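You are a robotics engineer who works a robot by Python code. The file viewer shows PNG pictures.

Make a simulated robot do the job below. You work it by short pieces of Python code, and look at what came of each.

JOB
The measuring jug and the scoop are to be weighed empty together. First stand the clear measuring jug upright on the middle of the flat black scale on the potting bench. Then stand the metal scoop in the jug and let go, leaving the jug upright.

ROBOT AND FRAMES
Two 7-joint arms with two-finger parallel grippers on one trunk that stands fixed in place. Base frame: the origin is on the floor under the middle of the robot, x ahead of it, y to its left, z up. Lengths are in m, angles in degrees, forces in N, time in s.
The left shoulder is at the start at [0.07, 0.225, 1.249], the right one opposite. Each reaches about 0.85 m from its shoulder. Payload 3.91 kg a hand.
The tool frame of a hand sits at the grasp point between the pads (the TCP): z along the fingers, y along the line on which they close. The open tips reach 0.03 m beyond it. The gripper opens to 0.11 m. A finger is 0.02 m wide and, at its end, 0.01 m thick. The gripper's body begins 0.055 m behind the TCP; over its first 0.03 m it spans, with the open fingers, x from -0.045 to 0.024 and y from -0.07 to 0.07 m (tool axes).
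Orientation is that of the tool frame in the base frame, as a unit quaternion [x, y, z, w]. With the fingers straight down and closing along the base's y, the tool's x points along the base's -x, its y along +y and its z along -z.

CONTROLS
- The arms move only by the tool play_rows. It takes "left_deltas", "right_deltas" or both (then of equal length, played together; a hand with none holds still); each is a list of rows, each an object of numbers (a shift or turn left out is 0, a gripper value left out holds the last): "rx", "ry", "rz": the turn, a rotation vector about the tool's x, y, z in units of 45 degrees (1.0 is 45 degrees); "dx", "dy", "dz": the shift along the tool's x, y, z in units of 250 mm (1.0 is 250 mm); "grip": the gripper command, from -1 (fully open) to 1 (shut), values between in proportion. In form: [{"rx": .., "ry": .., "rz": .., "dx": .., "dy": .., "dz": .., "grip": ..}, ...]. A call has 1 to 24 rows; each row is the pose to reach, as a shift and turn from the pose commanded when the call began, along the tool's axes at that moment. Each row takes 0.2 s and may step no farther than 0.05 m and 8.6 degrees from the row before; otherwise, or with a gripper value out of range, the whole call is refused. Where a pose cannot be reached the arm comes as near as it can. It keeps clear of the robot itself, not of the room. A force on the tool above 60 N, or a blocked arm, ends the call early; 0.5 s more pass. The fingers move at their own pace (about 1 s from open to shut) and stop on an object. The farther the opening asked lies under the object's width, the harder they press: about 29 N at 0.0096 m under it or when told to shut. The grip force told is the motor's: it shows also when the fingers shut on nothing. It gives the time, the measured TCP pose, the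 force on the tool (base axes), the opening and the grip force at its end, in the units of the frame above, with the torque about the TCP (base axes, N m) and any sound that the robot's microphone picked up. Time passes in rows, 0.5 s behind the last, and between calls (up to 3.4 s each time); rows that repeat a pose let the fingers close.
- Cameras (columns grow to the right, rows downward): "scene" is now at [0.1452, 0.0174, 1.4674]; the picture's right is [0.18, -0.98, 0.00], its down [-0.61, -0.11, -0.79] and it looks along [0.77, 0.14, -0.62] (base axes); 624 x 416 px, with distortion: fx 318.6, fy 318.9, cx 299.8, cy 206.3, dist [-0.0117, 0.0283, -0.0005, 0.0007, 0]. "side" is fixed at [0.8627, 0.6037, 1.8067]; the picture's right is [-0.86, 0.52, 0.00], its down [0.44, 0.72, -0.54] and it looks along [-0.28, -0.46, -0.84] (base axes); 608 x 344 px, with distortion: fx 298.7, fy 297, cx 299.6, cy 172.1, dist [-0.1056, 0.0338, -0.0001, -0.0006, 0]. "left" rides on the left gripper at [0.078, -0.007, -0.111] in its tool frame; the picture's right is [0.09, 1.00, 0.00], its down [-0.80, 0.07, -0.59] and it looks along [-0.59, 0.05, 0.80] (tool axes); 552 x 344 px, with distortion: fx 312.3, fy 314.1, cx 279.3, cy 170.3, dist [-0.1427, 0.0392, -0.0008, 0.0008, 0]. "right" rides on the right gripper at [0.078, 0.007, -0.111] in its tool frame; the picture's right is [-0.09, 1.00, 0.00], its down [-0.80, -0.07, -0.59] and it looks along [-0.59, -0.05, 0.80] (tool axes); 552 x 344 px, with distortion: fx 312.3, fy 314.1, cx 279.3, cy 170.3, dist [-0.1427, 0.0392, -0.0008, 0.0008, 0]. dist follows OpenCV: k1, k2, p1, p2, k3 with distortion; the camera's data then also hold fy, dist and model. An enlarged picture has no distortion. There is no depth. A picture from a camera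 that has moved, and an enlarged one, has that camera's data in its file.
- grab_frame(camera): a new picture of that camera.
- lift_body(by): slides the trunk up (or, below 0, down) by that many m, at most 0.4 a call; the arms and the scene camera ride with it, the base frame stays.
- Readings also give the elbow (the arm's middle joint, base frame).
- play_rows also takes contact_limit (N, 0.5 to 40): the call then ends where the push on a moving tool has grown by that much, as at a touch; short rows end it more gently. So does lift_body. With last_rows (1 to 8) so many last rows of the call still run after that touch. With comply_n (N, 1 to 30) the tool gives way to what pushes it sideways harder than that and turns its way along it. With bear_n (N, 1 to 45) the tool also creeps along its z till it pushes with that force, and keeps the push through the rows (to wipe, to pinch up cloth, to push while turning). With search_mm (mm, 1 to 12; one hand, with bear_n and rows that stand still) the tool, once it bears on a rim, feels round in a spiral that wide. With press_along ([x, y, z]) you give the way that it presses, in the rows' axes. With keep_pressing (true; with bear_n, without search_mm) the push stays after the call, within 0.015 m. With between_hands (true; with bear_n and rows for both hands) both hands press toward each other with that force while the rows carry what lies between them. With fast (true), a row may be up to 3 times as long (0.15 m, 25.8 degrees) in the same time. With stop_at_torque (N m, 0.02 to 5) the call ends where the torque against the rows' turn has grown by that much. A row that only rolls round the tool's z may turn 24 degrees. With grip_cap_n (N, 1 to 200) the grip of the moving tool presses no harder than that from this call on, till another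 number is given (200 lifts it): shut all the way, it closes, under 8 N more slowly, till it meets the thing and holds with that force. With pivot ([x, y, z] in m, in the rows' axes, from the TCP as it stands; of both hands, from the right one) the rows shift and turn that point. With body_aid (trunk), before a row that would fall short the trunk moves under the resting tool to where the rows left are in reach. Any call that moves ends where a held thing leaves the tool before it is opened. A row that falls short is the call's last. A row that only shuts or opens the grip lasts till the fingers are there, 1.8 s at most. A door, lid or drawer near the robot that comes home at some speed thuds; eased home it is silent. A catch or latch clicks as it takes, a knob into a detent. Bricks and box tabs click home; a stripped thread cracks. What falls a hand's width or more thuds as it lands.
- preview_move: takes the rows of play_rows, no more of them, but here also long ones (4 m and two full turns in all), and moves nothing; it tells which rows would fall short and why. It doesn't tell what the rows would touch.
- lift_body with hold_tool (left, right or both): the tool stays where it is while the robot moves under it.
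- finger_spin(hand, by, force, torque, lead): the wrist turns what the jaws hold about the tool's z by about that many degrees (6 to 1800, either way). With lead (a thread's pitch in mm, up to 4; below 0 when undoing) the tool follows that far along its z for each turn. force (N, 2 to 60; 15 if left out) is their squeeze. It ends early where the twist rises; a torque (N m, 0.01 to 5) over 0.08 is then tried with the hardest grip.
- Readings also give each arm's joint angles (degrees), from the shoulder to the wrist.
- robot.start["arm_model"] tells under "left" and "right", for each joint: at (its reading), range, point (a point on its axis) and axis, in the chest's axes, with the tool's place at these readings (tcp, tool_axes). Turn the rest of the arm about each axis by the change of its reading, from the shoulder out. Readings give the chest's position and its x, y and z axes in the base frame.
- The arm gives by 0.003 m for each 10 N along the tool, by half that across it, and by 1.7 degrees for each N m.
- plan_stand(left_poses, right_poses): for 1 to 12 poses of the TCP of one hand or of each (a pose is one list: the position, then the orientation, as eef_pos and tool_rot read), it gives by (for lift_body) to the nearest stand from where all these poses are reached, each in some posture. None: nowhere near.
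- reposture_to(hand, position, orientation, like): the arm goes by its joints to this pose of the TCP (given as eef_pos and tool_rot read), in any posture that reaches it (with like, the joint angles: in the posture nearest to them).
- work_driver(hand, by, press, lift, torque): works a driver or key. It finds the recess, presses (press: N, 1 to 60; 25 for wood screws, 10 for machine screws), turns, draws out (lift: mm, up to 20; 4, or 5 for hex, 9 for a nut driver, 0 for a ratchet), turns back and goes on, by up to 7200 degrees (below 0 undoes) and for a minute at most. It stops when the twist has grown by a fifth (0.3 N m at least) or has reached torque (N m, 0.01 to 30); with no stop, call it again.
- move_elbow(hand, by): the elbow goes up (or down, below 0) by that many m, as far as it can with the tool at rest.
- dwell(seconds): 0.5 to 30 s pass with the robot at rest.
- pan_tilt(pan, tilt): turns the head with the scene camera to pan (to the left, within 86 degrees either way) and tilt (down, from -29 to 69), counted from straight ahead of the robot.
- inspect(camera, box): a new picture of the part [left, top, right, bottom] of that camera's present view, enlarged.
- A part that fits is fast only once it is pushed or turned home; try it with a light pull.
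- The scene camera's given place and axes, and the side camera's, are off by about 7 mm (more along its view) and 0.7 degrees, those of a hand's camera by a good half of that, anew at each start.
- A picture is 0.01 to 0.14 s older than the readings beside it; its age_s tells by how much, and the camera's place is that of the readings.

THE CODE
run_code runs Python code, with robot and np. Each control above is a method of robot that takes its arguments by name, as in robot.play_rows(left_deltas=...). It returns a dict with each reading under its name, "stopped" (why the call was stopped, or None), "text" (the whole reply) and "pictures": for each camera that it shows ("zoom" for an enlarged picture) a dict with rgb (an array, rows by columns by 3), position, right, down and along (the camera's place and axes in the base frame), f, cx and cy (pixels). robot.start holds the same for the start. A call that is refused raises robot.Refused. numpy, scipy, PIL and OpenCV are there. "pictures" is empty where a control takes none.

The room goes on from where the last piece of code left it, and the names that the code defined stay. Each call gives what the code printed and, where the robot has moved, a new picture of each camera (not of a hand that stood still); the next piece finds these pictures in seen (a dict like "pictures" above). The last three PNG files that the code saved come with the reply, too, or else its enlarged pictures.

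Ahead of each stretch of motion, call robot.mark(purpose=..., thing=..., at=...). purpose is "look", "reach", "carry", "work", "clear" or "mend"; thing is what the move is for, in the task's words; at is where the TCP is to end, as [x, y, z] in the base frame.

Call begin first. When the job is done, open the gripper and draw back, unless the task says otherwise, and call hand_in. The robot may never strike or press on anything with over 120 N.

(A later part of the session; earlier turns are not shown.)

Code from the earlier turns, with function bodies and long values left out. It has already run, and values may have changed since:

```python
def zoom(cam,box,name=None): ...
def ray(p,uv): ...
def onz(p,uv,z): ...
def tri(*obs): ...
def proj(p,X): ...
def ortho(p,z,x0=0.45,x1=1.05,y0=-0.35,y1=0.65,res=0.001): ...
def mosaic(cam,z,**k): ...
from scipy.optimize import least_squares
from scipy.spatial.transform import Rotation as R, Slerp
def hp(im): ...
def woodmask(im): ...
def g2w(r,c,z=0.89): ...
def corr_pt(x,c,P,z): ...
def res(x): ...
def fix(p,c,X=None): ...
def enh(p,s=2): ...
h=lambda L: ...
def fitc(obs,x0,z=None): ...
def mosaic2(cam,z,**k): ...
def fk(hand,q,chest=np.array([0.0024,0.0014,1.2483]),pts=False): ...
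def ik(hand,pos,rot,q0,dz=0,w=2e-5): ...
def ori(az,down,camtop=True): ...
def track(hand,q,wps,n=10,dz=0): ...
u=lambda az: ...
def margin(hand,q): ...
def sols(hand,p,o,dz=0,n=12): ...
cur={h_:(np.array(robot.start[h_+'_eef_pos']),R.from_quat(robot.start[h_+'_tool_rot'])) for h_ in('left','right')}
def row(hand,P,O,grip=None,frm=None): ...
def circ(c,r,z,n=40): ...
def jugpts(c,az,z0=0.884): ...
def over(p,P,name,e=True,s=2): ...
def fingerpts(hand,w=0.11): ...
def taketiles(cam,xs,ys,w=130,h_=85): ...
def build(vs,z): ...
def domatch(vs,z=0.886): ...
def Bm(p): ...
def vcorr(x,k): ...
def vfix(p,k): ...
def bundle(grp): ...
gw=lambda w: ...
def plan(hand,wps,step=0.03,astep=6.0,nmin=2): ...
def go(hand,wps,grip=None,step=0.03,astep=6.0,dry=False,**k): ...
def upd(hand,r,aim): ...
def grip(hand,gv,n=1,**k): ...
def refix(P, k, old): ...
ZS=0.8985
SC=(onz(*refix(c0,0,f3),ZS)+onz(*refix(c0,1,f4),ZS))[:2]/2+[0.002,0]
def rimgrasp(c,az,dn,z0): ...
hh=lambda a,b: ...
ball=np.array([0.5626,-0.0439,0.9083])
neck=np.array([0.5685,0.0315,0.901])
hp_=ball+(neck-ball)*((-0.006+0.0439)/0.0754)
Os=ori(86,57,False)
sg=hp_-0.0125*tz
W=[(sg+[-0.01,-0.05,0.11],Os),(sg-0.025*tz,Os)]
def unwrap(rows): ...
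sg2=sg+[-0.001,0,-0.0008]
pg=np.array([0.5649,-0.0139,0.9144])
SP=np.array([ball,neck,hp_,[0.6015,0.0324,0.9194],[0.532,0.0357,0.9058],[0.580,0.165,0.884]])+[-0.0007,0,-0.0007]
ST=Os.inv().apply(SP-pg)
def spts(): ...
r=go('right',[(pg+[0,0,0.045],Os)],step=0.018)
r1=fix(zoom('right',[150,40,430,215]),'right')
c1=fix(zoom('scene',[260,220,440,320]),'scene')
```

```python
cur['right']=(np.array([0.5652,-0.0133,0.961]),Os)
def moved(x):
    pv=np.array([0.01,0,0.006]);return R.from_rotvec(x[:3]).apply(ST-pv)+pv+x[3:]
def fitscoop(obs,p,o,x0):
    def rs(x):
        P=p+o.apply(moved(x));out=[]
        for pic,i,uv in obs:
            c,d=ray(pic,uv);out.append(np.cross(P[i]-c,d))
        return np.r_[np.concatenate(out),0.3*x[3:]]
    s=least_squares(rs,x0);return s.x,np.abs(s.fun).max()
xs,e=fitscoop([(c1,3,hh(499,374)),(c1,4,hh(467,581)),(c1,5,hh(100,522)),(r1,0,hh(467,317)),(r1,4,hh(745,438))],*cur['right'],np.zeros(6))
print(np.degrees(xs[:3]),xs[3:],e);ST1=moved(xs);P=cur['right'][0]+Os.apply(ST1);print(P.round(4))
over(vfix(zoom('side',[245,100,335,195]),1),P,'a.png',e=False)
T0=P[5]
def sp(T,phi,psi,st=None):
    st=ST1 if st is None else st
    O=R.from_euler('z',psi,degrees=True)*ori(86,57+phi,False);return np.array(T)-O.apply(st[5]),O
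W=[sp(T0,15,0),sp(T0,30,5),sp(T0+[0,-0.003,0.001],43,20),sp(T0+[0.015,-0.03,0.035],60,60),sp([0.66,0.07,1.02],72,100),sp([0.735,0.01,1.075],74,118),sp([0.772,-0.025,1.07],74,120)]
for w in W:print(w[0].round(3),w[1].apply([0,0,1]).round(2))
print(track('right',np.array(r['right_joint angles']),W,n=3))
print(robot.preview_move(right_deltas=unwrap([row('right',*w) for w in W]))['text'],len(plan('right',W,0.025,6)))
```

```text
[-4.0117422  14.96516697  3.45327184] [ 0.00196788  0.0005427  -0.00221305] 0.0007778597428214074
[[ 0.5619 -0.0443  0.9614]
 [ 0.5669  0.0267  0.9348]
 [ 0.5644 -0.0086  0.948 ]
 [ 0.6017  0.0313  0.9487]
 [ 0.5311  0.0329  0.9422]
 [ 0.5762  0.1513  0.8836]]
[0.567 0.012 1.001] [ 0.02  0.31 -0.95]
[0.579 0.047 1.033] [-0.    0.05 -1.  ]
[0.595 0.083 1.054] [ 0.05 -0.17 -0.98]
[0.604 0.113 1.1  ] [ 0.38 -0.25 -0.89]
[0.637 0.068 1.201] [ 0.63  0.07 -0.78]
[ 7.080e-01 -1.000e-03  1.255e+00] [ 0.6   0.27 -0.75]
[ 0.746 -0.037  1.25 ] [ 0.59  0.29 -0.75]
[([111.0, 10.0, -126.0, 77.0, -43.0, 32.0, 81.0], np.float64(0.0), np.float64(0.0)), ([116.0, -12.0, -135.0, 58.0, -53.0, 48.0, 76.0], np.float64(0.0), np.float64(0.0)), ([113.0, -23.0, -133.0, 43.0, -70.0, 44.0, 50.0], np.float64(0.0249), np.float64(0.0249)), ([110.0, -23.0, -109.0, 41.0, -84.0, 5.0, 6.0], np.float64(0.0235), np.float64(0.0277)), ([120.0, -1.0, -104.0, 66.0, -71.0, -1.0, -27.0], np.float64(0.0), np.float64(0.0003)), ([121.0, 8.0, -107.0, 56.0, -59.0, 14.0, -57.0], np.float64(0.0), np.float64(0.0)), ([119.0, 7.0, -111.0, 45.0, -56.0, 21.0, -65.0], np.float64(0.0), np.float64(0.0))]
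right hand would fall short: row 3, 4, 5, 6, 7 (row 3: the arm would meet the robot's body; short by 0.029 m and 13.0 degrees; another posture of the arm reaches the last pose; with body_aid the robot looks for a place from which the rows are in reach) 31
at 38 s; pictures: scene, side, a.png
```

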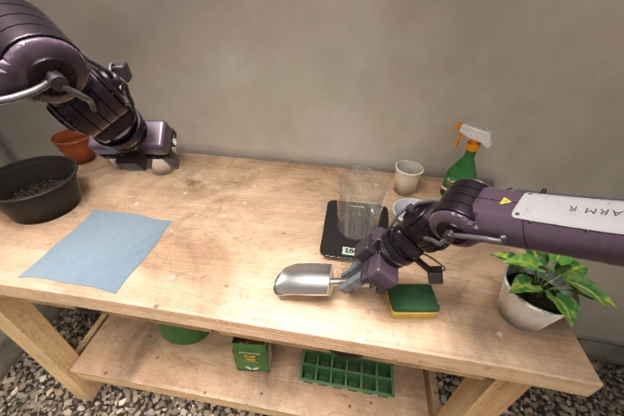

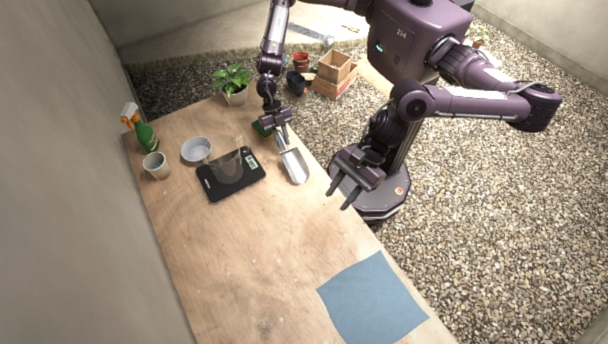

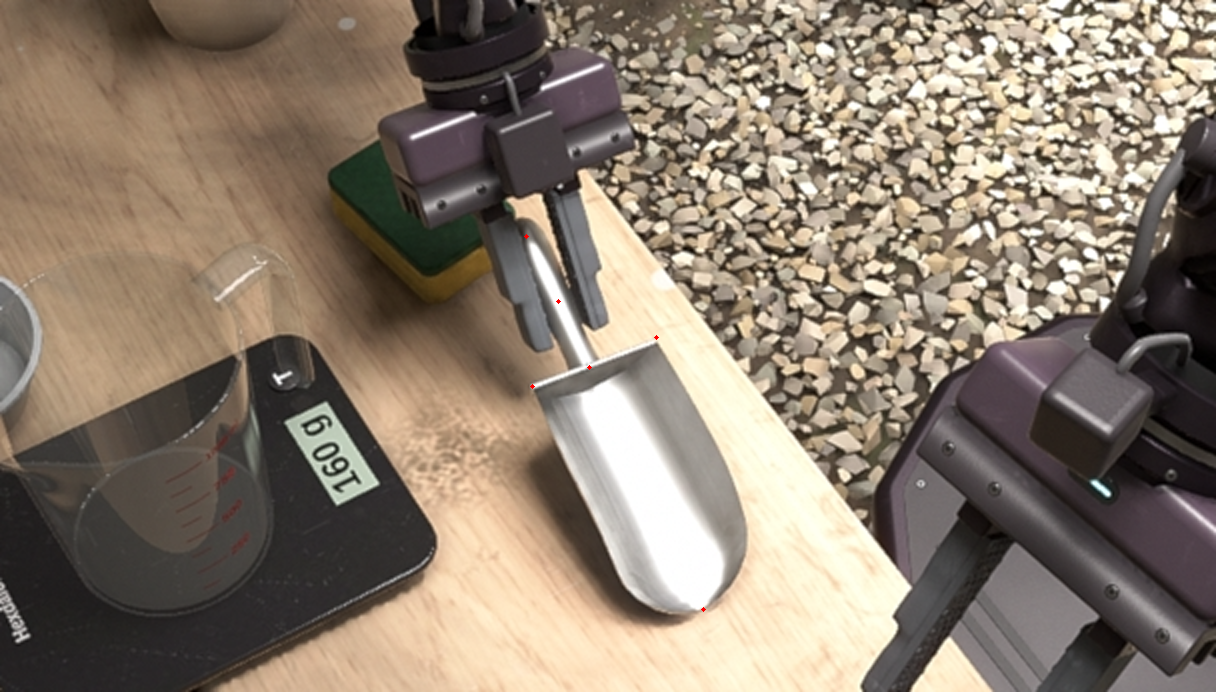

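```python
def sp2(xy,tipz,phi,psi):
    p,O=sp([0,0,tipz],phi,psi);return np.r_[xy,p[2]],O
W=[sp2([0.565,-0.005],0.885,15,0),sp2([0.565,0.0],0.886,30,4),sp2([0.568,0.0],0.888,45,18),sp2([0.575,-0.002],0.895,60,45),sp2([0.585,-0.008],0.93,73,85)]
for w in W:print(w[0].round(3),(w[0]+w[1].apply(ST1[5])).round(3))
L=plan('right',W,0.02,6.0)
t=robot.preview_move(right_deltas=[row('right',*w) for w in L])['text'];print(len(L),t)
t2=robot.preview_move(right_deltas=unwrap([row('right',*w) for w in W+[sp2([0.62,-0.02],1.06,74,105),sp([0.772,-0.025,1.07],74,115),sp([0.772,-0.025,0.9],80,115)]]))['text'];print(t2)
if t.startswith('every') and t2.startswith('every'):
    r=go('right',W,step=0.02,astep=6.0)
    ST0=ST;P=cur['right'][0]+cur['right'][1].apply(ST1)
    r2=fix(zoom('right',[150,20,430,195]),'right');over(r2,P,'a.png',e=False)
    c2=fix(zoom('scene',[260,150,450,300]),'scene');over(c2,P,'b.png',e=False)
    s2b=vfix(zoom('side',[240,85,330,175]),1);over(s2b,P,'c.png',e=False)
```

```text
[ 0.565 -0.005  1.002] [0.574 0.134 0.885]
[0.565 0.    1.036] [0.565 0.104 0.886]
[0.568 0.    1.059] [0.553 0.06  0.888]
[ 0.575 -0.002  1.077] [0.564 0.009 0.895]
[ 0.585 -0.008  1.11 ] [ 0.61  -0.013  0.93 ]
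23 every row is in reach
every row is in reach
None {'eef_pos': [0.5845, -0.0067, 1.1088], 'tool_rot': [0.937, -0.072, 0.34, 0.026], 'ft_force': [-0.7, -0.1, -1.7], 'wrist_torque': [0.0, 0.03, -0.01], 'width': 0.0201, 'gripper_force': 29.7, 'joint angles': [134.5, -0.6, -128.9, 96.0, -56.4, 1.3, 11.9], 'elbow': [0.2945, -0.2048, 1.4497]} aim [ 0.585  -0.008   1.1104] t 43.0
["right joints allow a turn about the tool's z of: [170.0, -90.0]"]
at 43 s; pictures: scene, right, side, a.png, b.png, c.png
```

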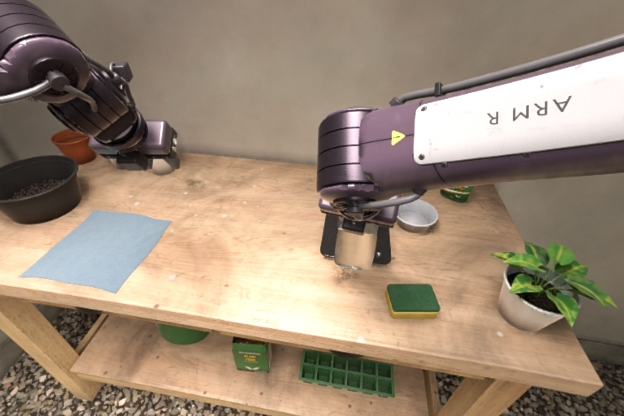

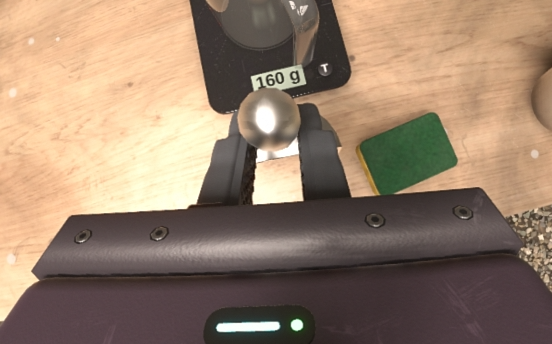

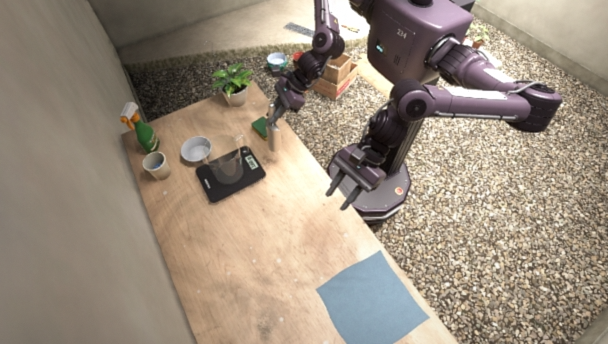

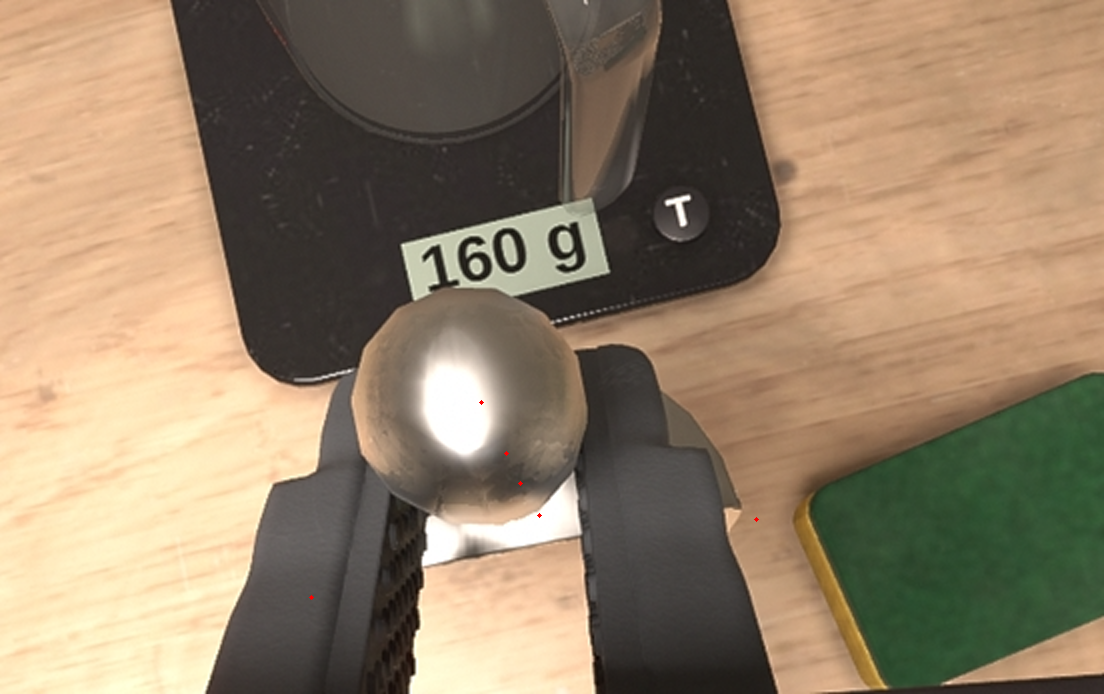

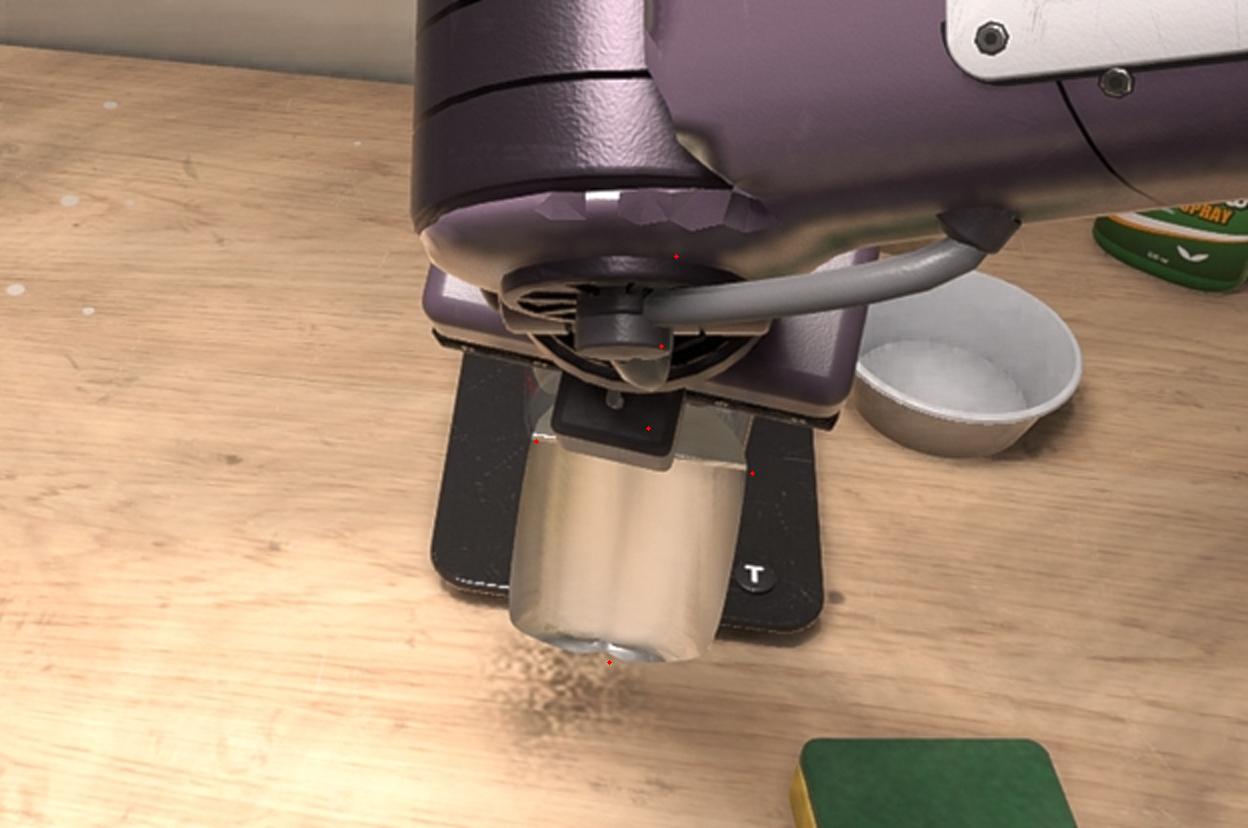

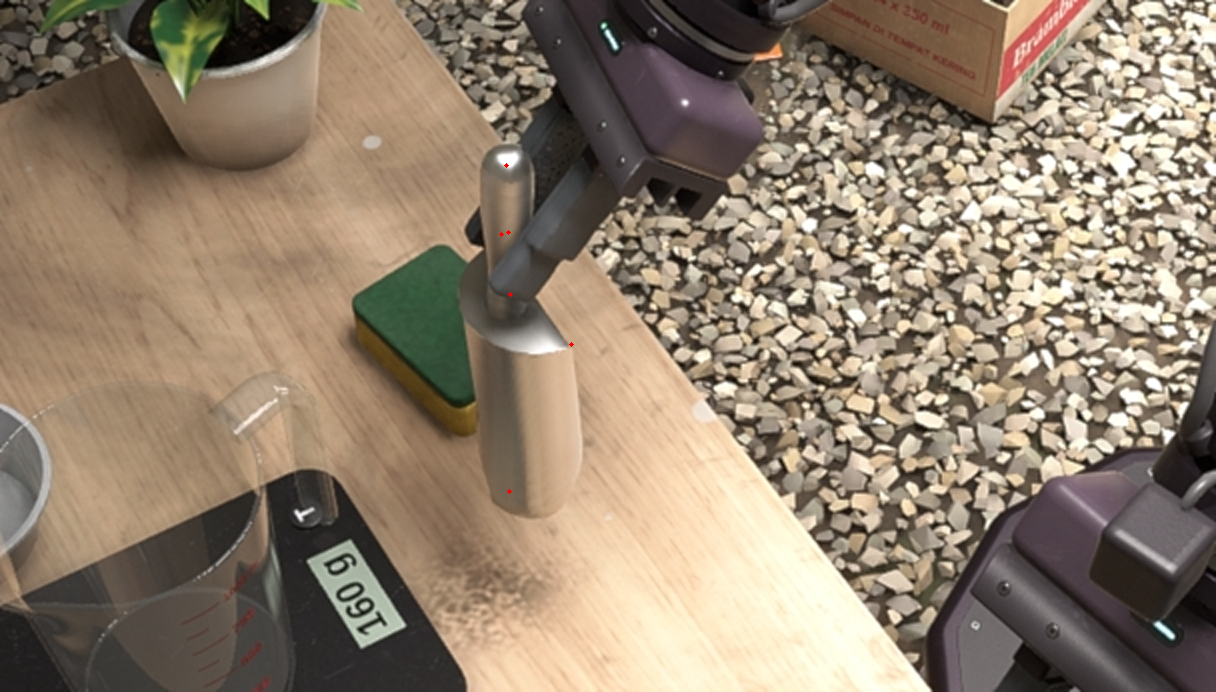

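```python
pm,om=np.array(r['right_eef_pos']),R.from_quat(r['right_tool_rot'])
xs,e=fitscoop([(c2,3,hh(531,436)),(c2,4,hh(746,467)),(c2,5,hh(604,655)),(r2,0,hh(470,405)),(r2,4,hh(740,509)),(s2b,0,hh(507,169)),(s2b,3,hh(569,347))],pm,om,xs)
print(np.degrees(xs[:3]),xs[3:],e);ST2=moved(xs)
a_t=R.from_rotvec(xs[:3]).apply(Os.inv().apply(np.r_[u(86.3),0]));w_t=ST2[3]-ST2[4];w_t-=a_t*(w_t@a_t);w_t/=np.linalg.norm(w_t)
Ft=R.from_matrix(np.stack([a_t,w_t,np.cross(a_t,w_t)],1))
print('axis now',om.apply(a_t).round(3),'across',om.apply(w_t).round(3))
print('jug base in hand view',fitc([(r2,h([(262,10),(300,75),(360,128),(440,144),(510,128),(555,97)]))],[0.78,-0.02,0.05],ZS))
JS=SC+[0.001,-0.0003]
def sp3(tipz,lean,az,fw=0.012,c=None):
    c=JS if c is None else c
    f=np.r_[u(az),0];w=np.r_[u(az+90),0];l=np.radians(lean);a=f*np.sin(l)+np.array([0,0,-np.cos(l)])
    O=R.from_matrix(np.stack([a,w,np.cross(a,w)],1))*Ft.inv()
    return np.r_[c+fw*u(az),tipz]-O.apply(ST2[5]),O
AZI=35
W=[sp3(1.03,2,12,c=np.array([0.615,-0.018])),sp3(1.085,3,24,c=np.array([0.69,-0.02])),sp3(1.085,4,AZI,c=JS-[0.015,0]),sp3(1.06,4,AZI)]
E=sp3(0.9025,9,AZI);P=E[0]+E[1].apply(ST2);print(E[0].round(3),E[1].apply([0,0,1]).round(2),np.linalg.norm(P[:,:2]-JS,axis=1).round(4),P[:,2].round(3))
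t=robot.preview_move(right_deltas=[row('right',*w) for w in W+[E]])['text'];print(t,len(plan('right',W,0.022)))
if t.startswith('every'):
    robot.mark(purpose='carry',thing='metal scoop',at=E[0].round(3).tolist())
    r=go('right',W,step=0.022)
    pm,om=np.array(r['right_eef_pos']),R.from_quat(r['right_tool_rot'])
    P=np.vstack([pm+om.apply(ST2),jugpts(JS,18,ZS+0.001)])
    r3=fix(zoom('right',[150,40,430,215]),'right');over(r3,P,'a.png',e=False)
    c3=fix(zoom('scene',[290,110,450,265]),'scene');over(c3,P,'b.png',e=False)
    s3=vfix(zoom('side',[170,85,280,200]),1);over(s3,P,'c.png',e=False)
```

```text
[-3.7730622  15.90003039  3.64158504] [ 3.94195189e-03  9.50467796e-05 -2.32568653e-03] 0.001182585566969803
axis now [-0.021  0.003 -1.   ] across [0.051 0.999 0.002]
jug base in hand view (array([ 0.789 , -0.0206,  0.0564]), np.float64(0.0014))
[ 0.741 -0.046  1.073] [ 0.66  0.38 -0.64] [0.0451 0.026  0.0355 0.0519 0.0509 0.012 ] [1.106 1.032 1.069 1.027 1.028 0.902]
every row is in reach 15
None {'eef_pos': [0.754, -0.0391, 1.2347], 'tool_rot': [0.894, 0.23, 0.371, -0.097], 'ft_force': [0.3, 0.4, -0.5], 'wrist_torque': [-0.01, 0.06, 0.02], 'width': 0.0201, 'gripper_force': 29.1, 'joint angles': [125.0, 11.1, -127.0, 58.8, -35.2, 24.0, -51.2], 'elbow': [0.3231, -0.2687, 1.4088]} aim [ 0.7535 -0.0373  1.2354] t 46.4
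["right joints allow a turn about the tool's z of: [360.0, -140.0]"]
at 46 s; pictures: scene, right, side, a.png, b.png, c.png
```

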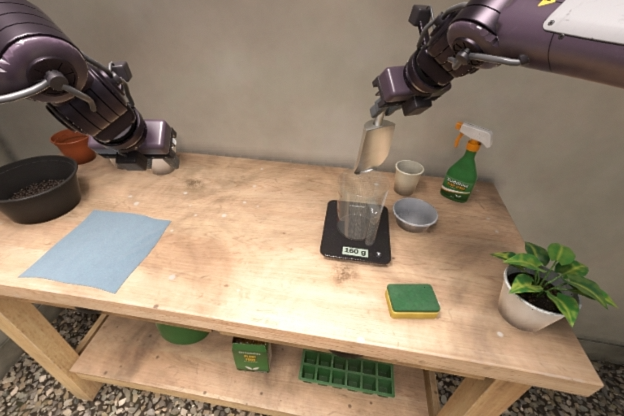

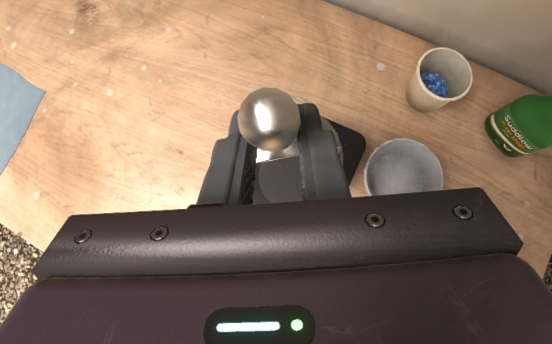

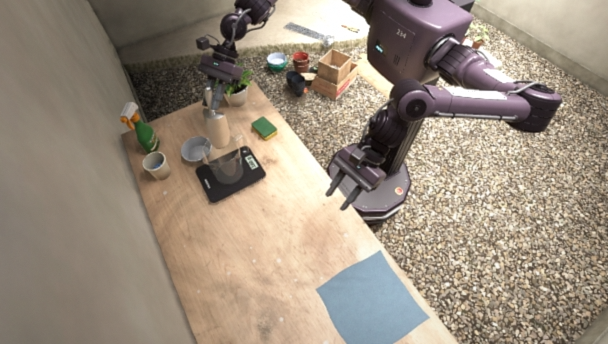

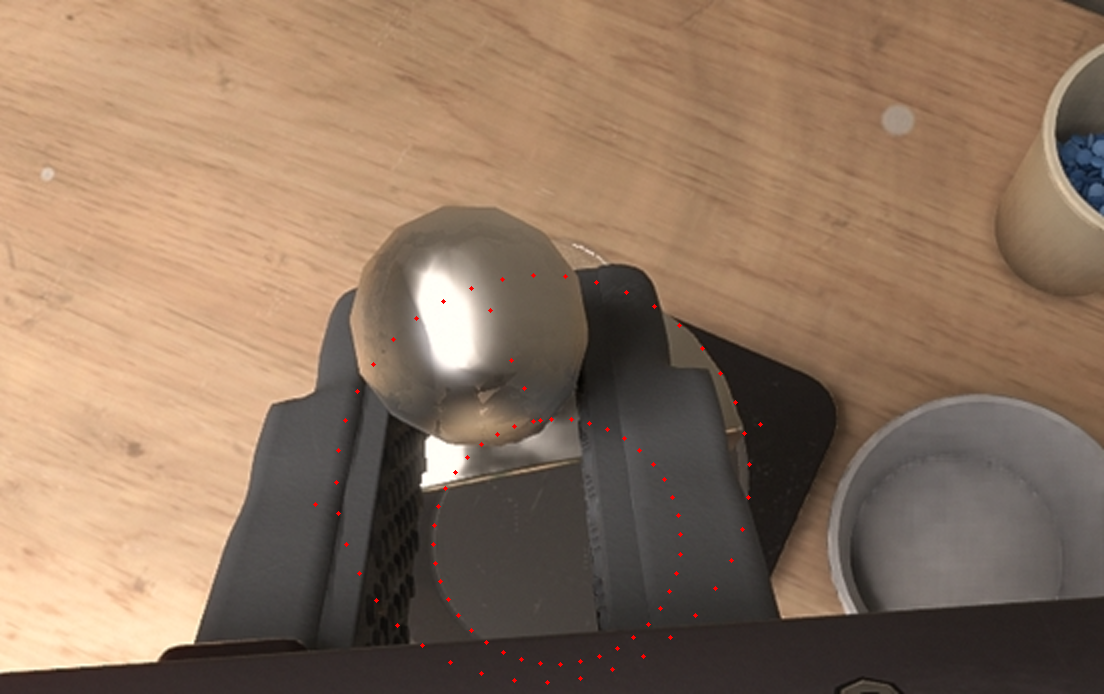

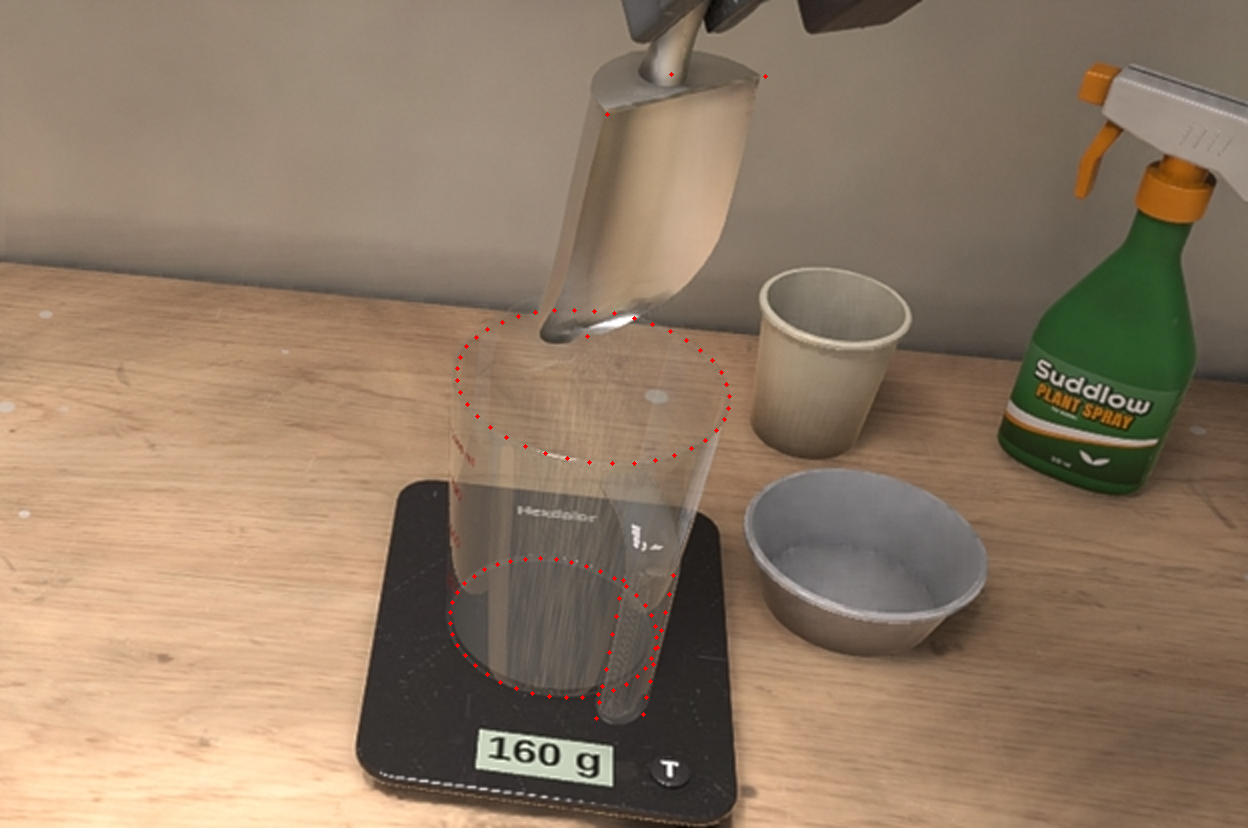

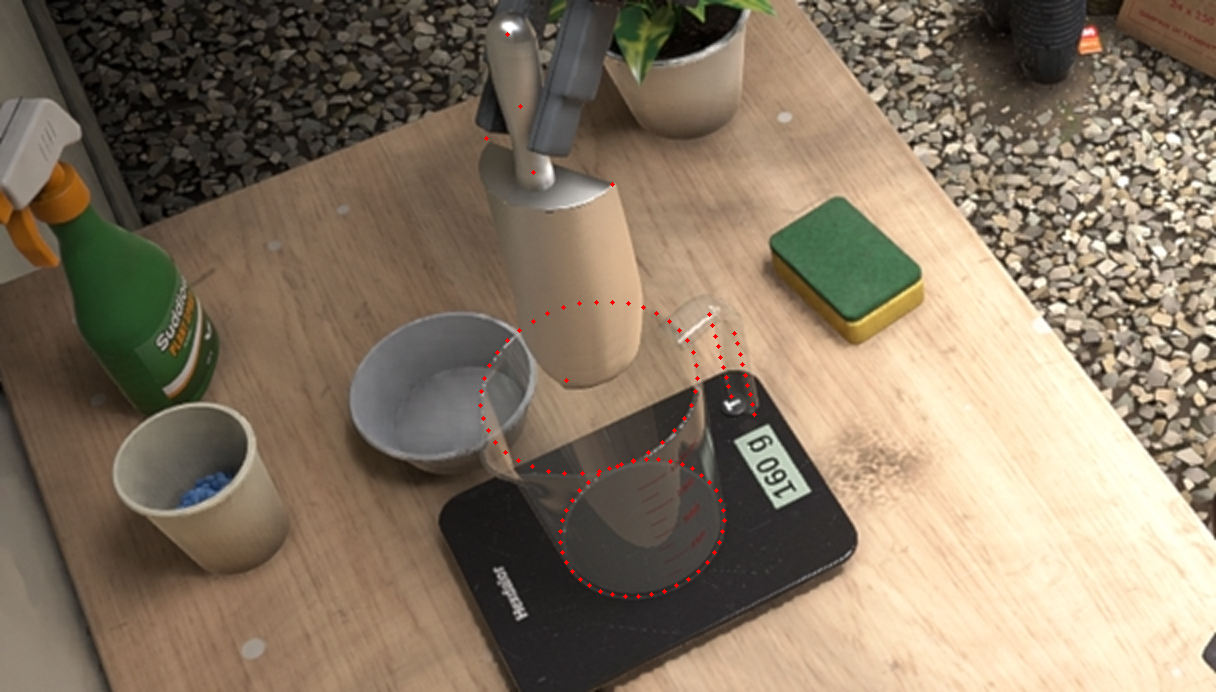

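```python
r=go('right',[sp3(0.98,5.5,AZI),sp3(0.914,9,AZI)],step=0.02)
if not r['stopped']:
    r=go('right',[sp3(0.901,9.5,AZI)],step=0.002,contact_limit=2.0)
pm,om=np.array(r['right_eef_pos']),R.from_quat(r['right_tool_rot'])
P=np.vstack([pm+om.apply(ST2),jugpts(JS,18,ZS+0.001)]);print(P[:6].round(4))
c3=fix(zoom('scene',[295,140,440,270]),'scene');over(c3,P,'b.png',e=False)
s3=vfix(zoom('side',[180,105,280,200]),1);over(s3,P,'c.png',e=False)
```

```text
None {'eef_pos': [0.7423, -0.0446, 1.0844], 'tool_rot': [0.878, 0.226, 0.406, -0.112], 'ft_force': [-0.1, -0.5, -0.4], 'wrist_torque': [-0.05, 0.05, -0.01], 'width': 0.0201, 'gripper_force': 28.8, 'joint angles': [110.6, 20.6, -125.0, 73.1, -23.4, 1.6, -55.7], 'elbow': [0.3416, -0.3134, 1.3384]} aim [ 0.7412 -0.046   1.0847] t 48.8
["right joints allow a turn about the tool's z of: [350.0, -130.0]"]
stopped in row 9 (right hand): the force on the tool changed by as much as was asked; the commanded pose now lies on the row's line, as far along as the tool got {'eef_pos': [0.7411, -0.0468, 1.0731], 'tool_rot': [0.877, 0.224, 0.41, -0.116], 'ft_force': [0.2, 0.1, 0.0], 'wrist_torque': [0.01, 0.02, 0.02], 'width': 0.0201, 'gripper_force': 28.6, 'joint angles': [109.2, 21.1, -125.1, 73.3, -21.9, 0.6, -56.3], 'elbow': [0.3431, -0.3178, 1.3319]} aim [ 0.7399 -0.0468  1.0712] t 51.0
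["right joints allow a turn about the tool's z of: [350.0, -130.0]", "stopped in row 9 (right hand): the force on the tool changed by as much as was asked; the commanded pose now lies on the row's line, as far along as the tool got"]
[[ 0.7453 -0.0461  1.1056]
 [ 0.7614 -0.035   1.0321]
 [ 0.7534 -0.0405  1.0687]
 [ 0.7318 -0.0121  1.0273]
 [ 0.7722 -0.0703  1.0283]
 [ 0.7933 -0.0129  0.9028]]
at 51 s; pictures: scene, right, side, b.png, c.png
```

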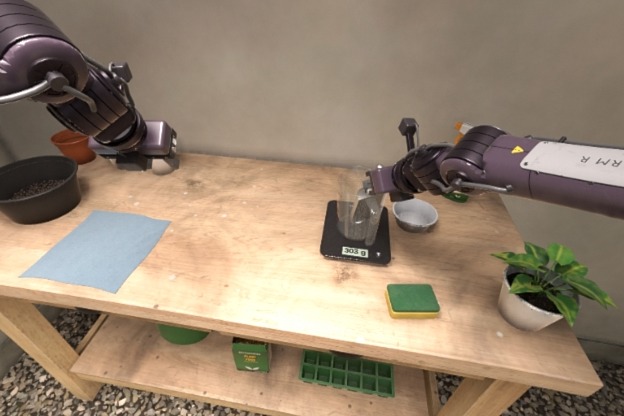

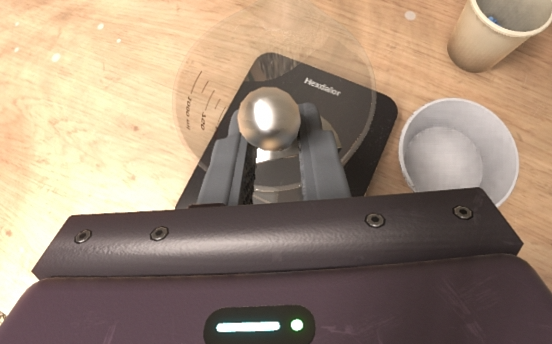

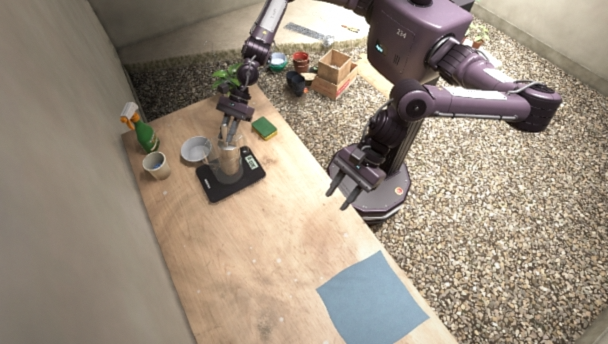

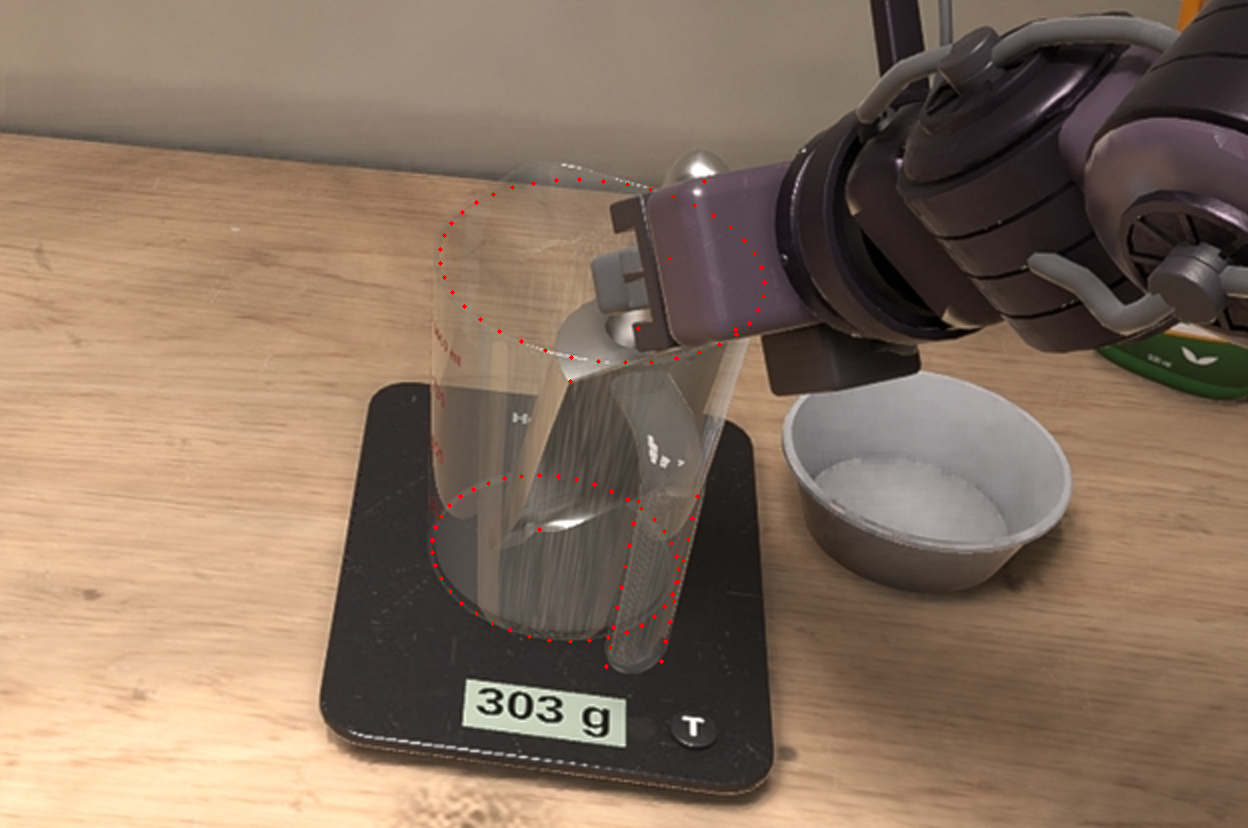

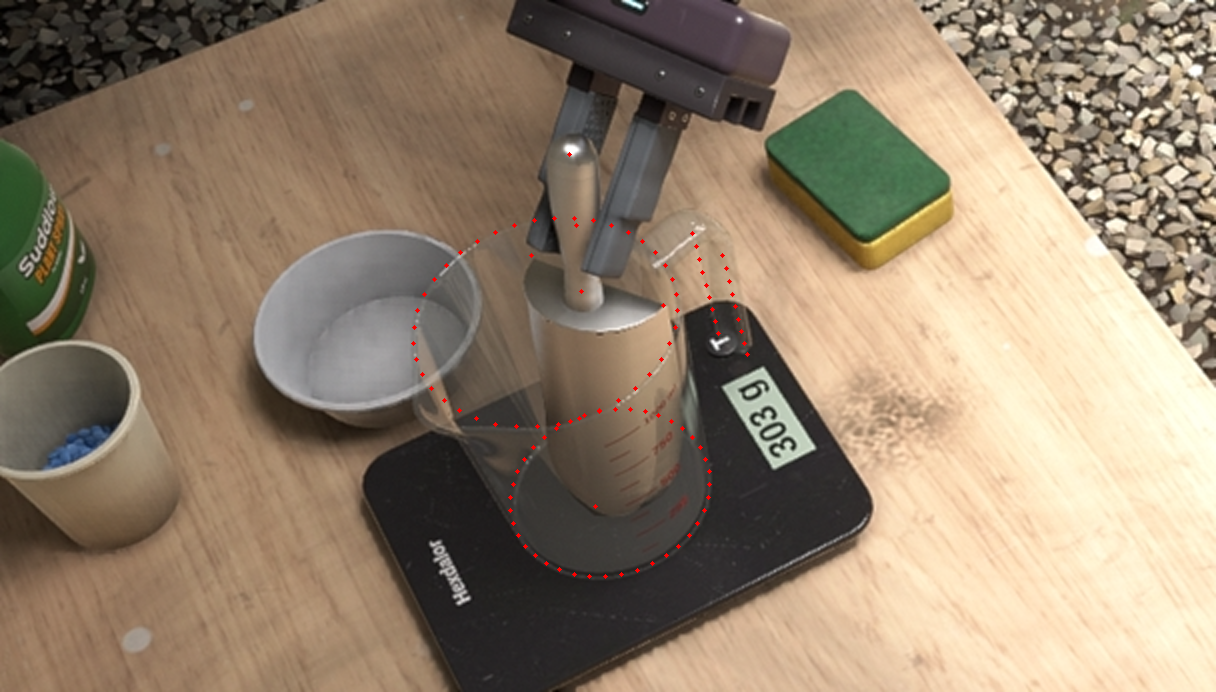

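```python
parkR=np.array([0.59,-0.21,1.19])
robot.mark(purpose='clear',thing='metal scoop',at=parkR.tolist())
r=grip('right',gw(0.065))
c3=fix(zoom('scene',[295,140,440,270]),'scene');over(c3,P,'b.png',e=False)
s3=vfix(zoom('side',[180,105,280,200]),1);over(s3,P,'c.png',e=False)
```

```text
None {'eef_pos': [0.741, -0.0465, 1.0732], 'tool_rot': [0.876, 0.226, 0.41, -0.115], 'ft_force': [1.0, 0.4, 0.6], 'mean force': [0.15, 0.06, 0.13], 'wrist_torque': [-0.02, 0.02, 0.0], 'width': 0.0647, 'gripper_force': 0.0, 'joint angles': [109.2, 21.1, -125.1, 73.4, -21.9, 0.6, -56.4], 'elbow': [0.3431, -0.3178, 1.3319]} aim [ 0.7411 -0.0468  1.0731] t 52.0
["right joints allow a turn about the tool's z of: [350.0, -130.0]"]
at 52 s; pictures: scene, right, side, b.png, c.png
```

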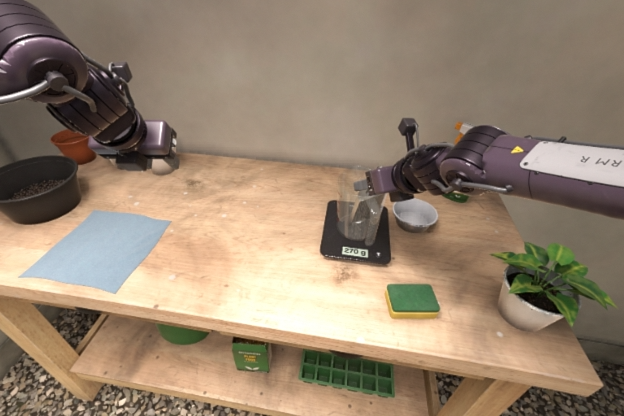

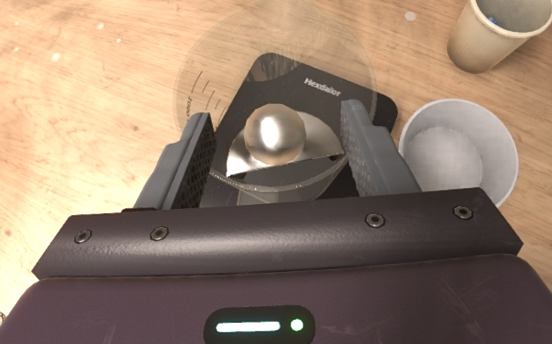

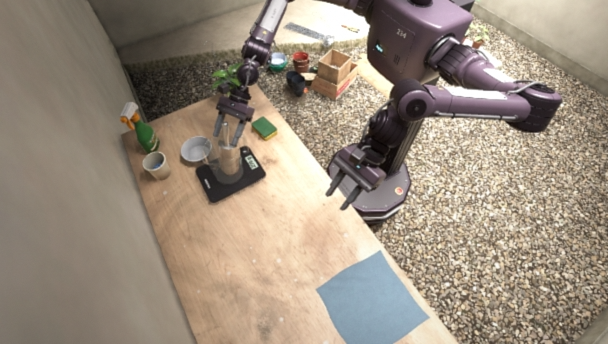

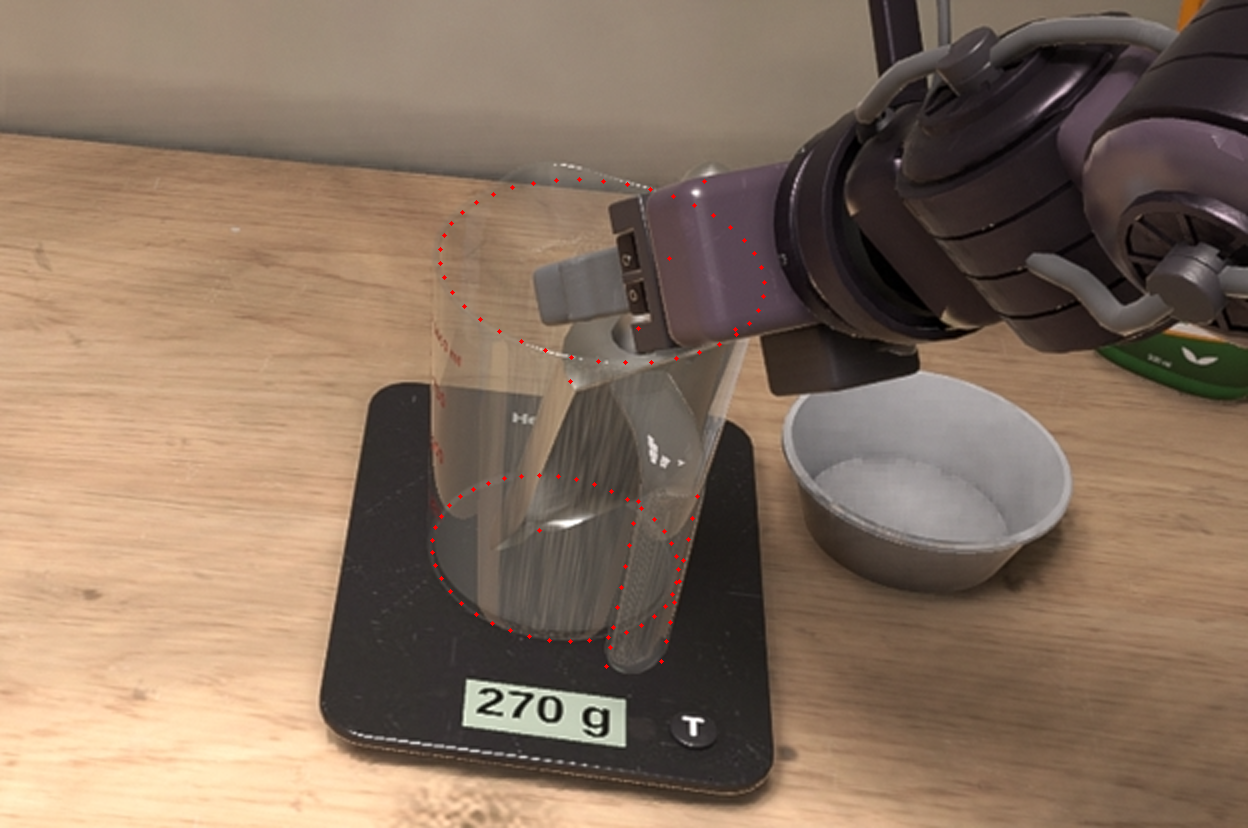

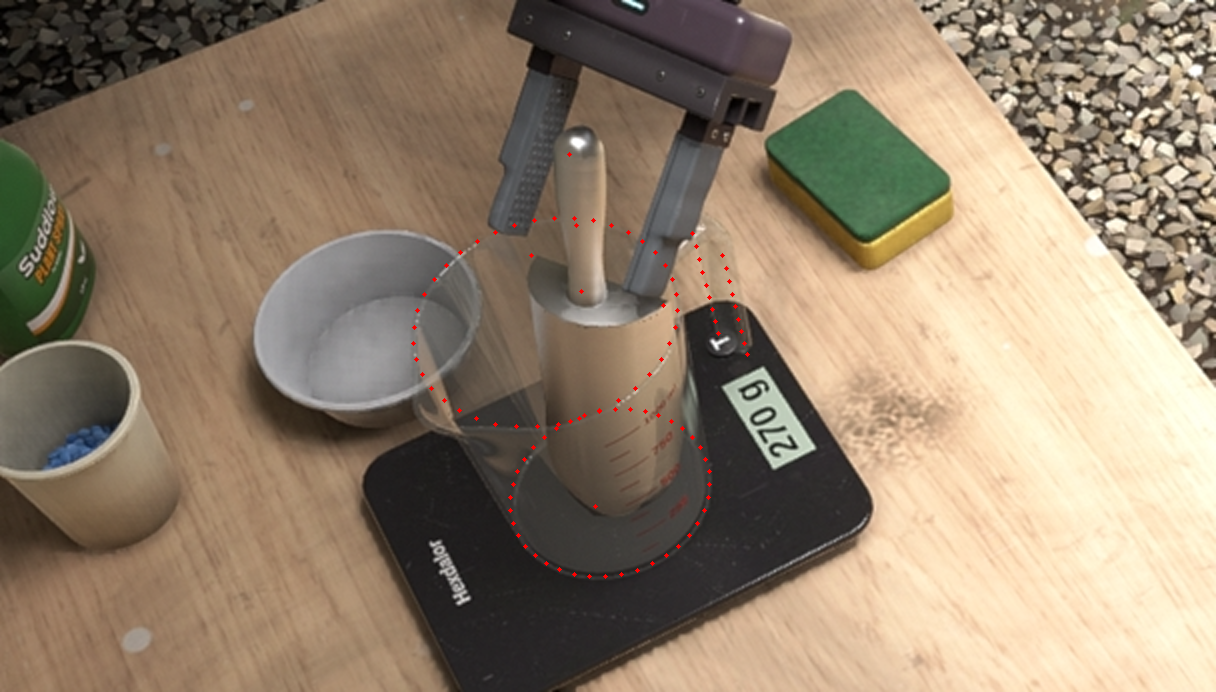

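```python
p0,o0=cur['right'];W=[(p0-0.08*o0.apply([0,0,1]),o0),(parkR,o0)]
t=robot.preview_move(right_deltas=[row('right',*w) for w in W])['text'];print(t)
if t.startswith('every'):
    r=go('right',W,grip=-1,step=0.03)
JP=jugpts(JS,18,ZS+0.001)
over(fix(zoom('scene',[295,140,440,270]),'scene'),None,'b.png',e=False)
over(vfix(zoom('side',[180,110,280,205]),1),JP,'c.png',e=False)
```

```text
every row is in reach
None {'eef_pos': [0.5892, -0.2118, 1.1914], 'tool_rot': [0.877, 0.226, 0.409, -0.115], 'ft_force': [-0.2, -0.7, -0.4], 'wrist_torque': [-0.03, 0.02, -0.02], 'width': 0.1098, 'gripper_force': 0.1, 'joint angles': [134.4, 64.4, -122.0, 111.7, -42.7, 4.0, -66.4], 'elbow': [0.18, -0.4883, 1.3436]} aim [ 0.59 -0.21  1.19] t 54.7
["right joints allow a turn about the tool's z of: [240.0, -110.0]"]
at 55 s; pictures: scene, right, side, b.png, c.png
```

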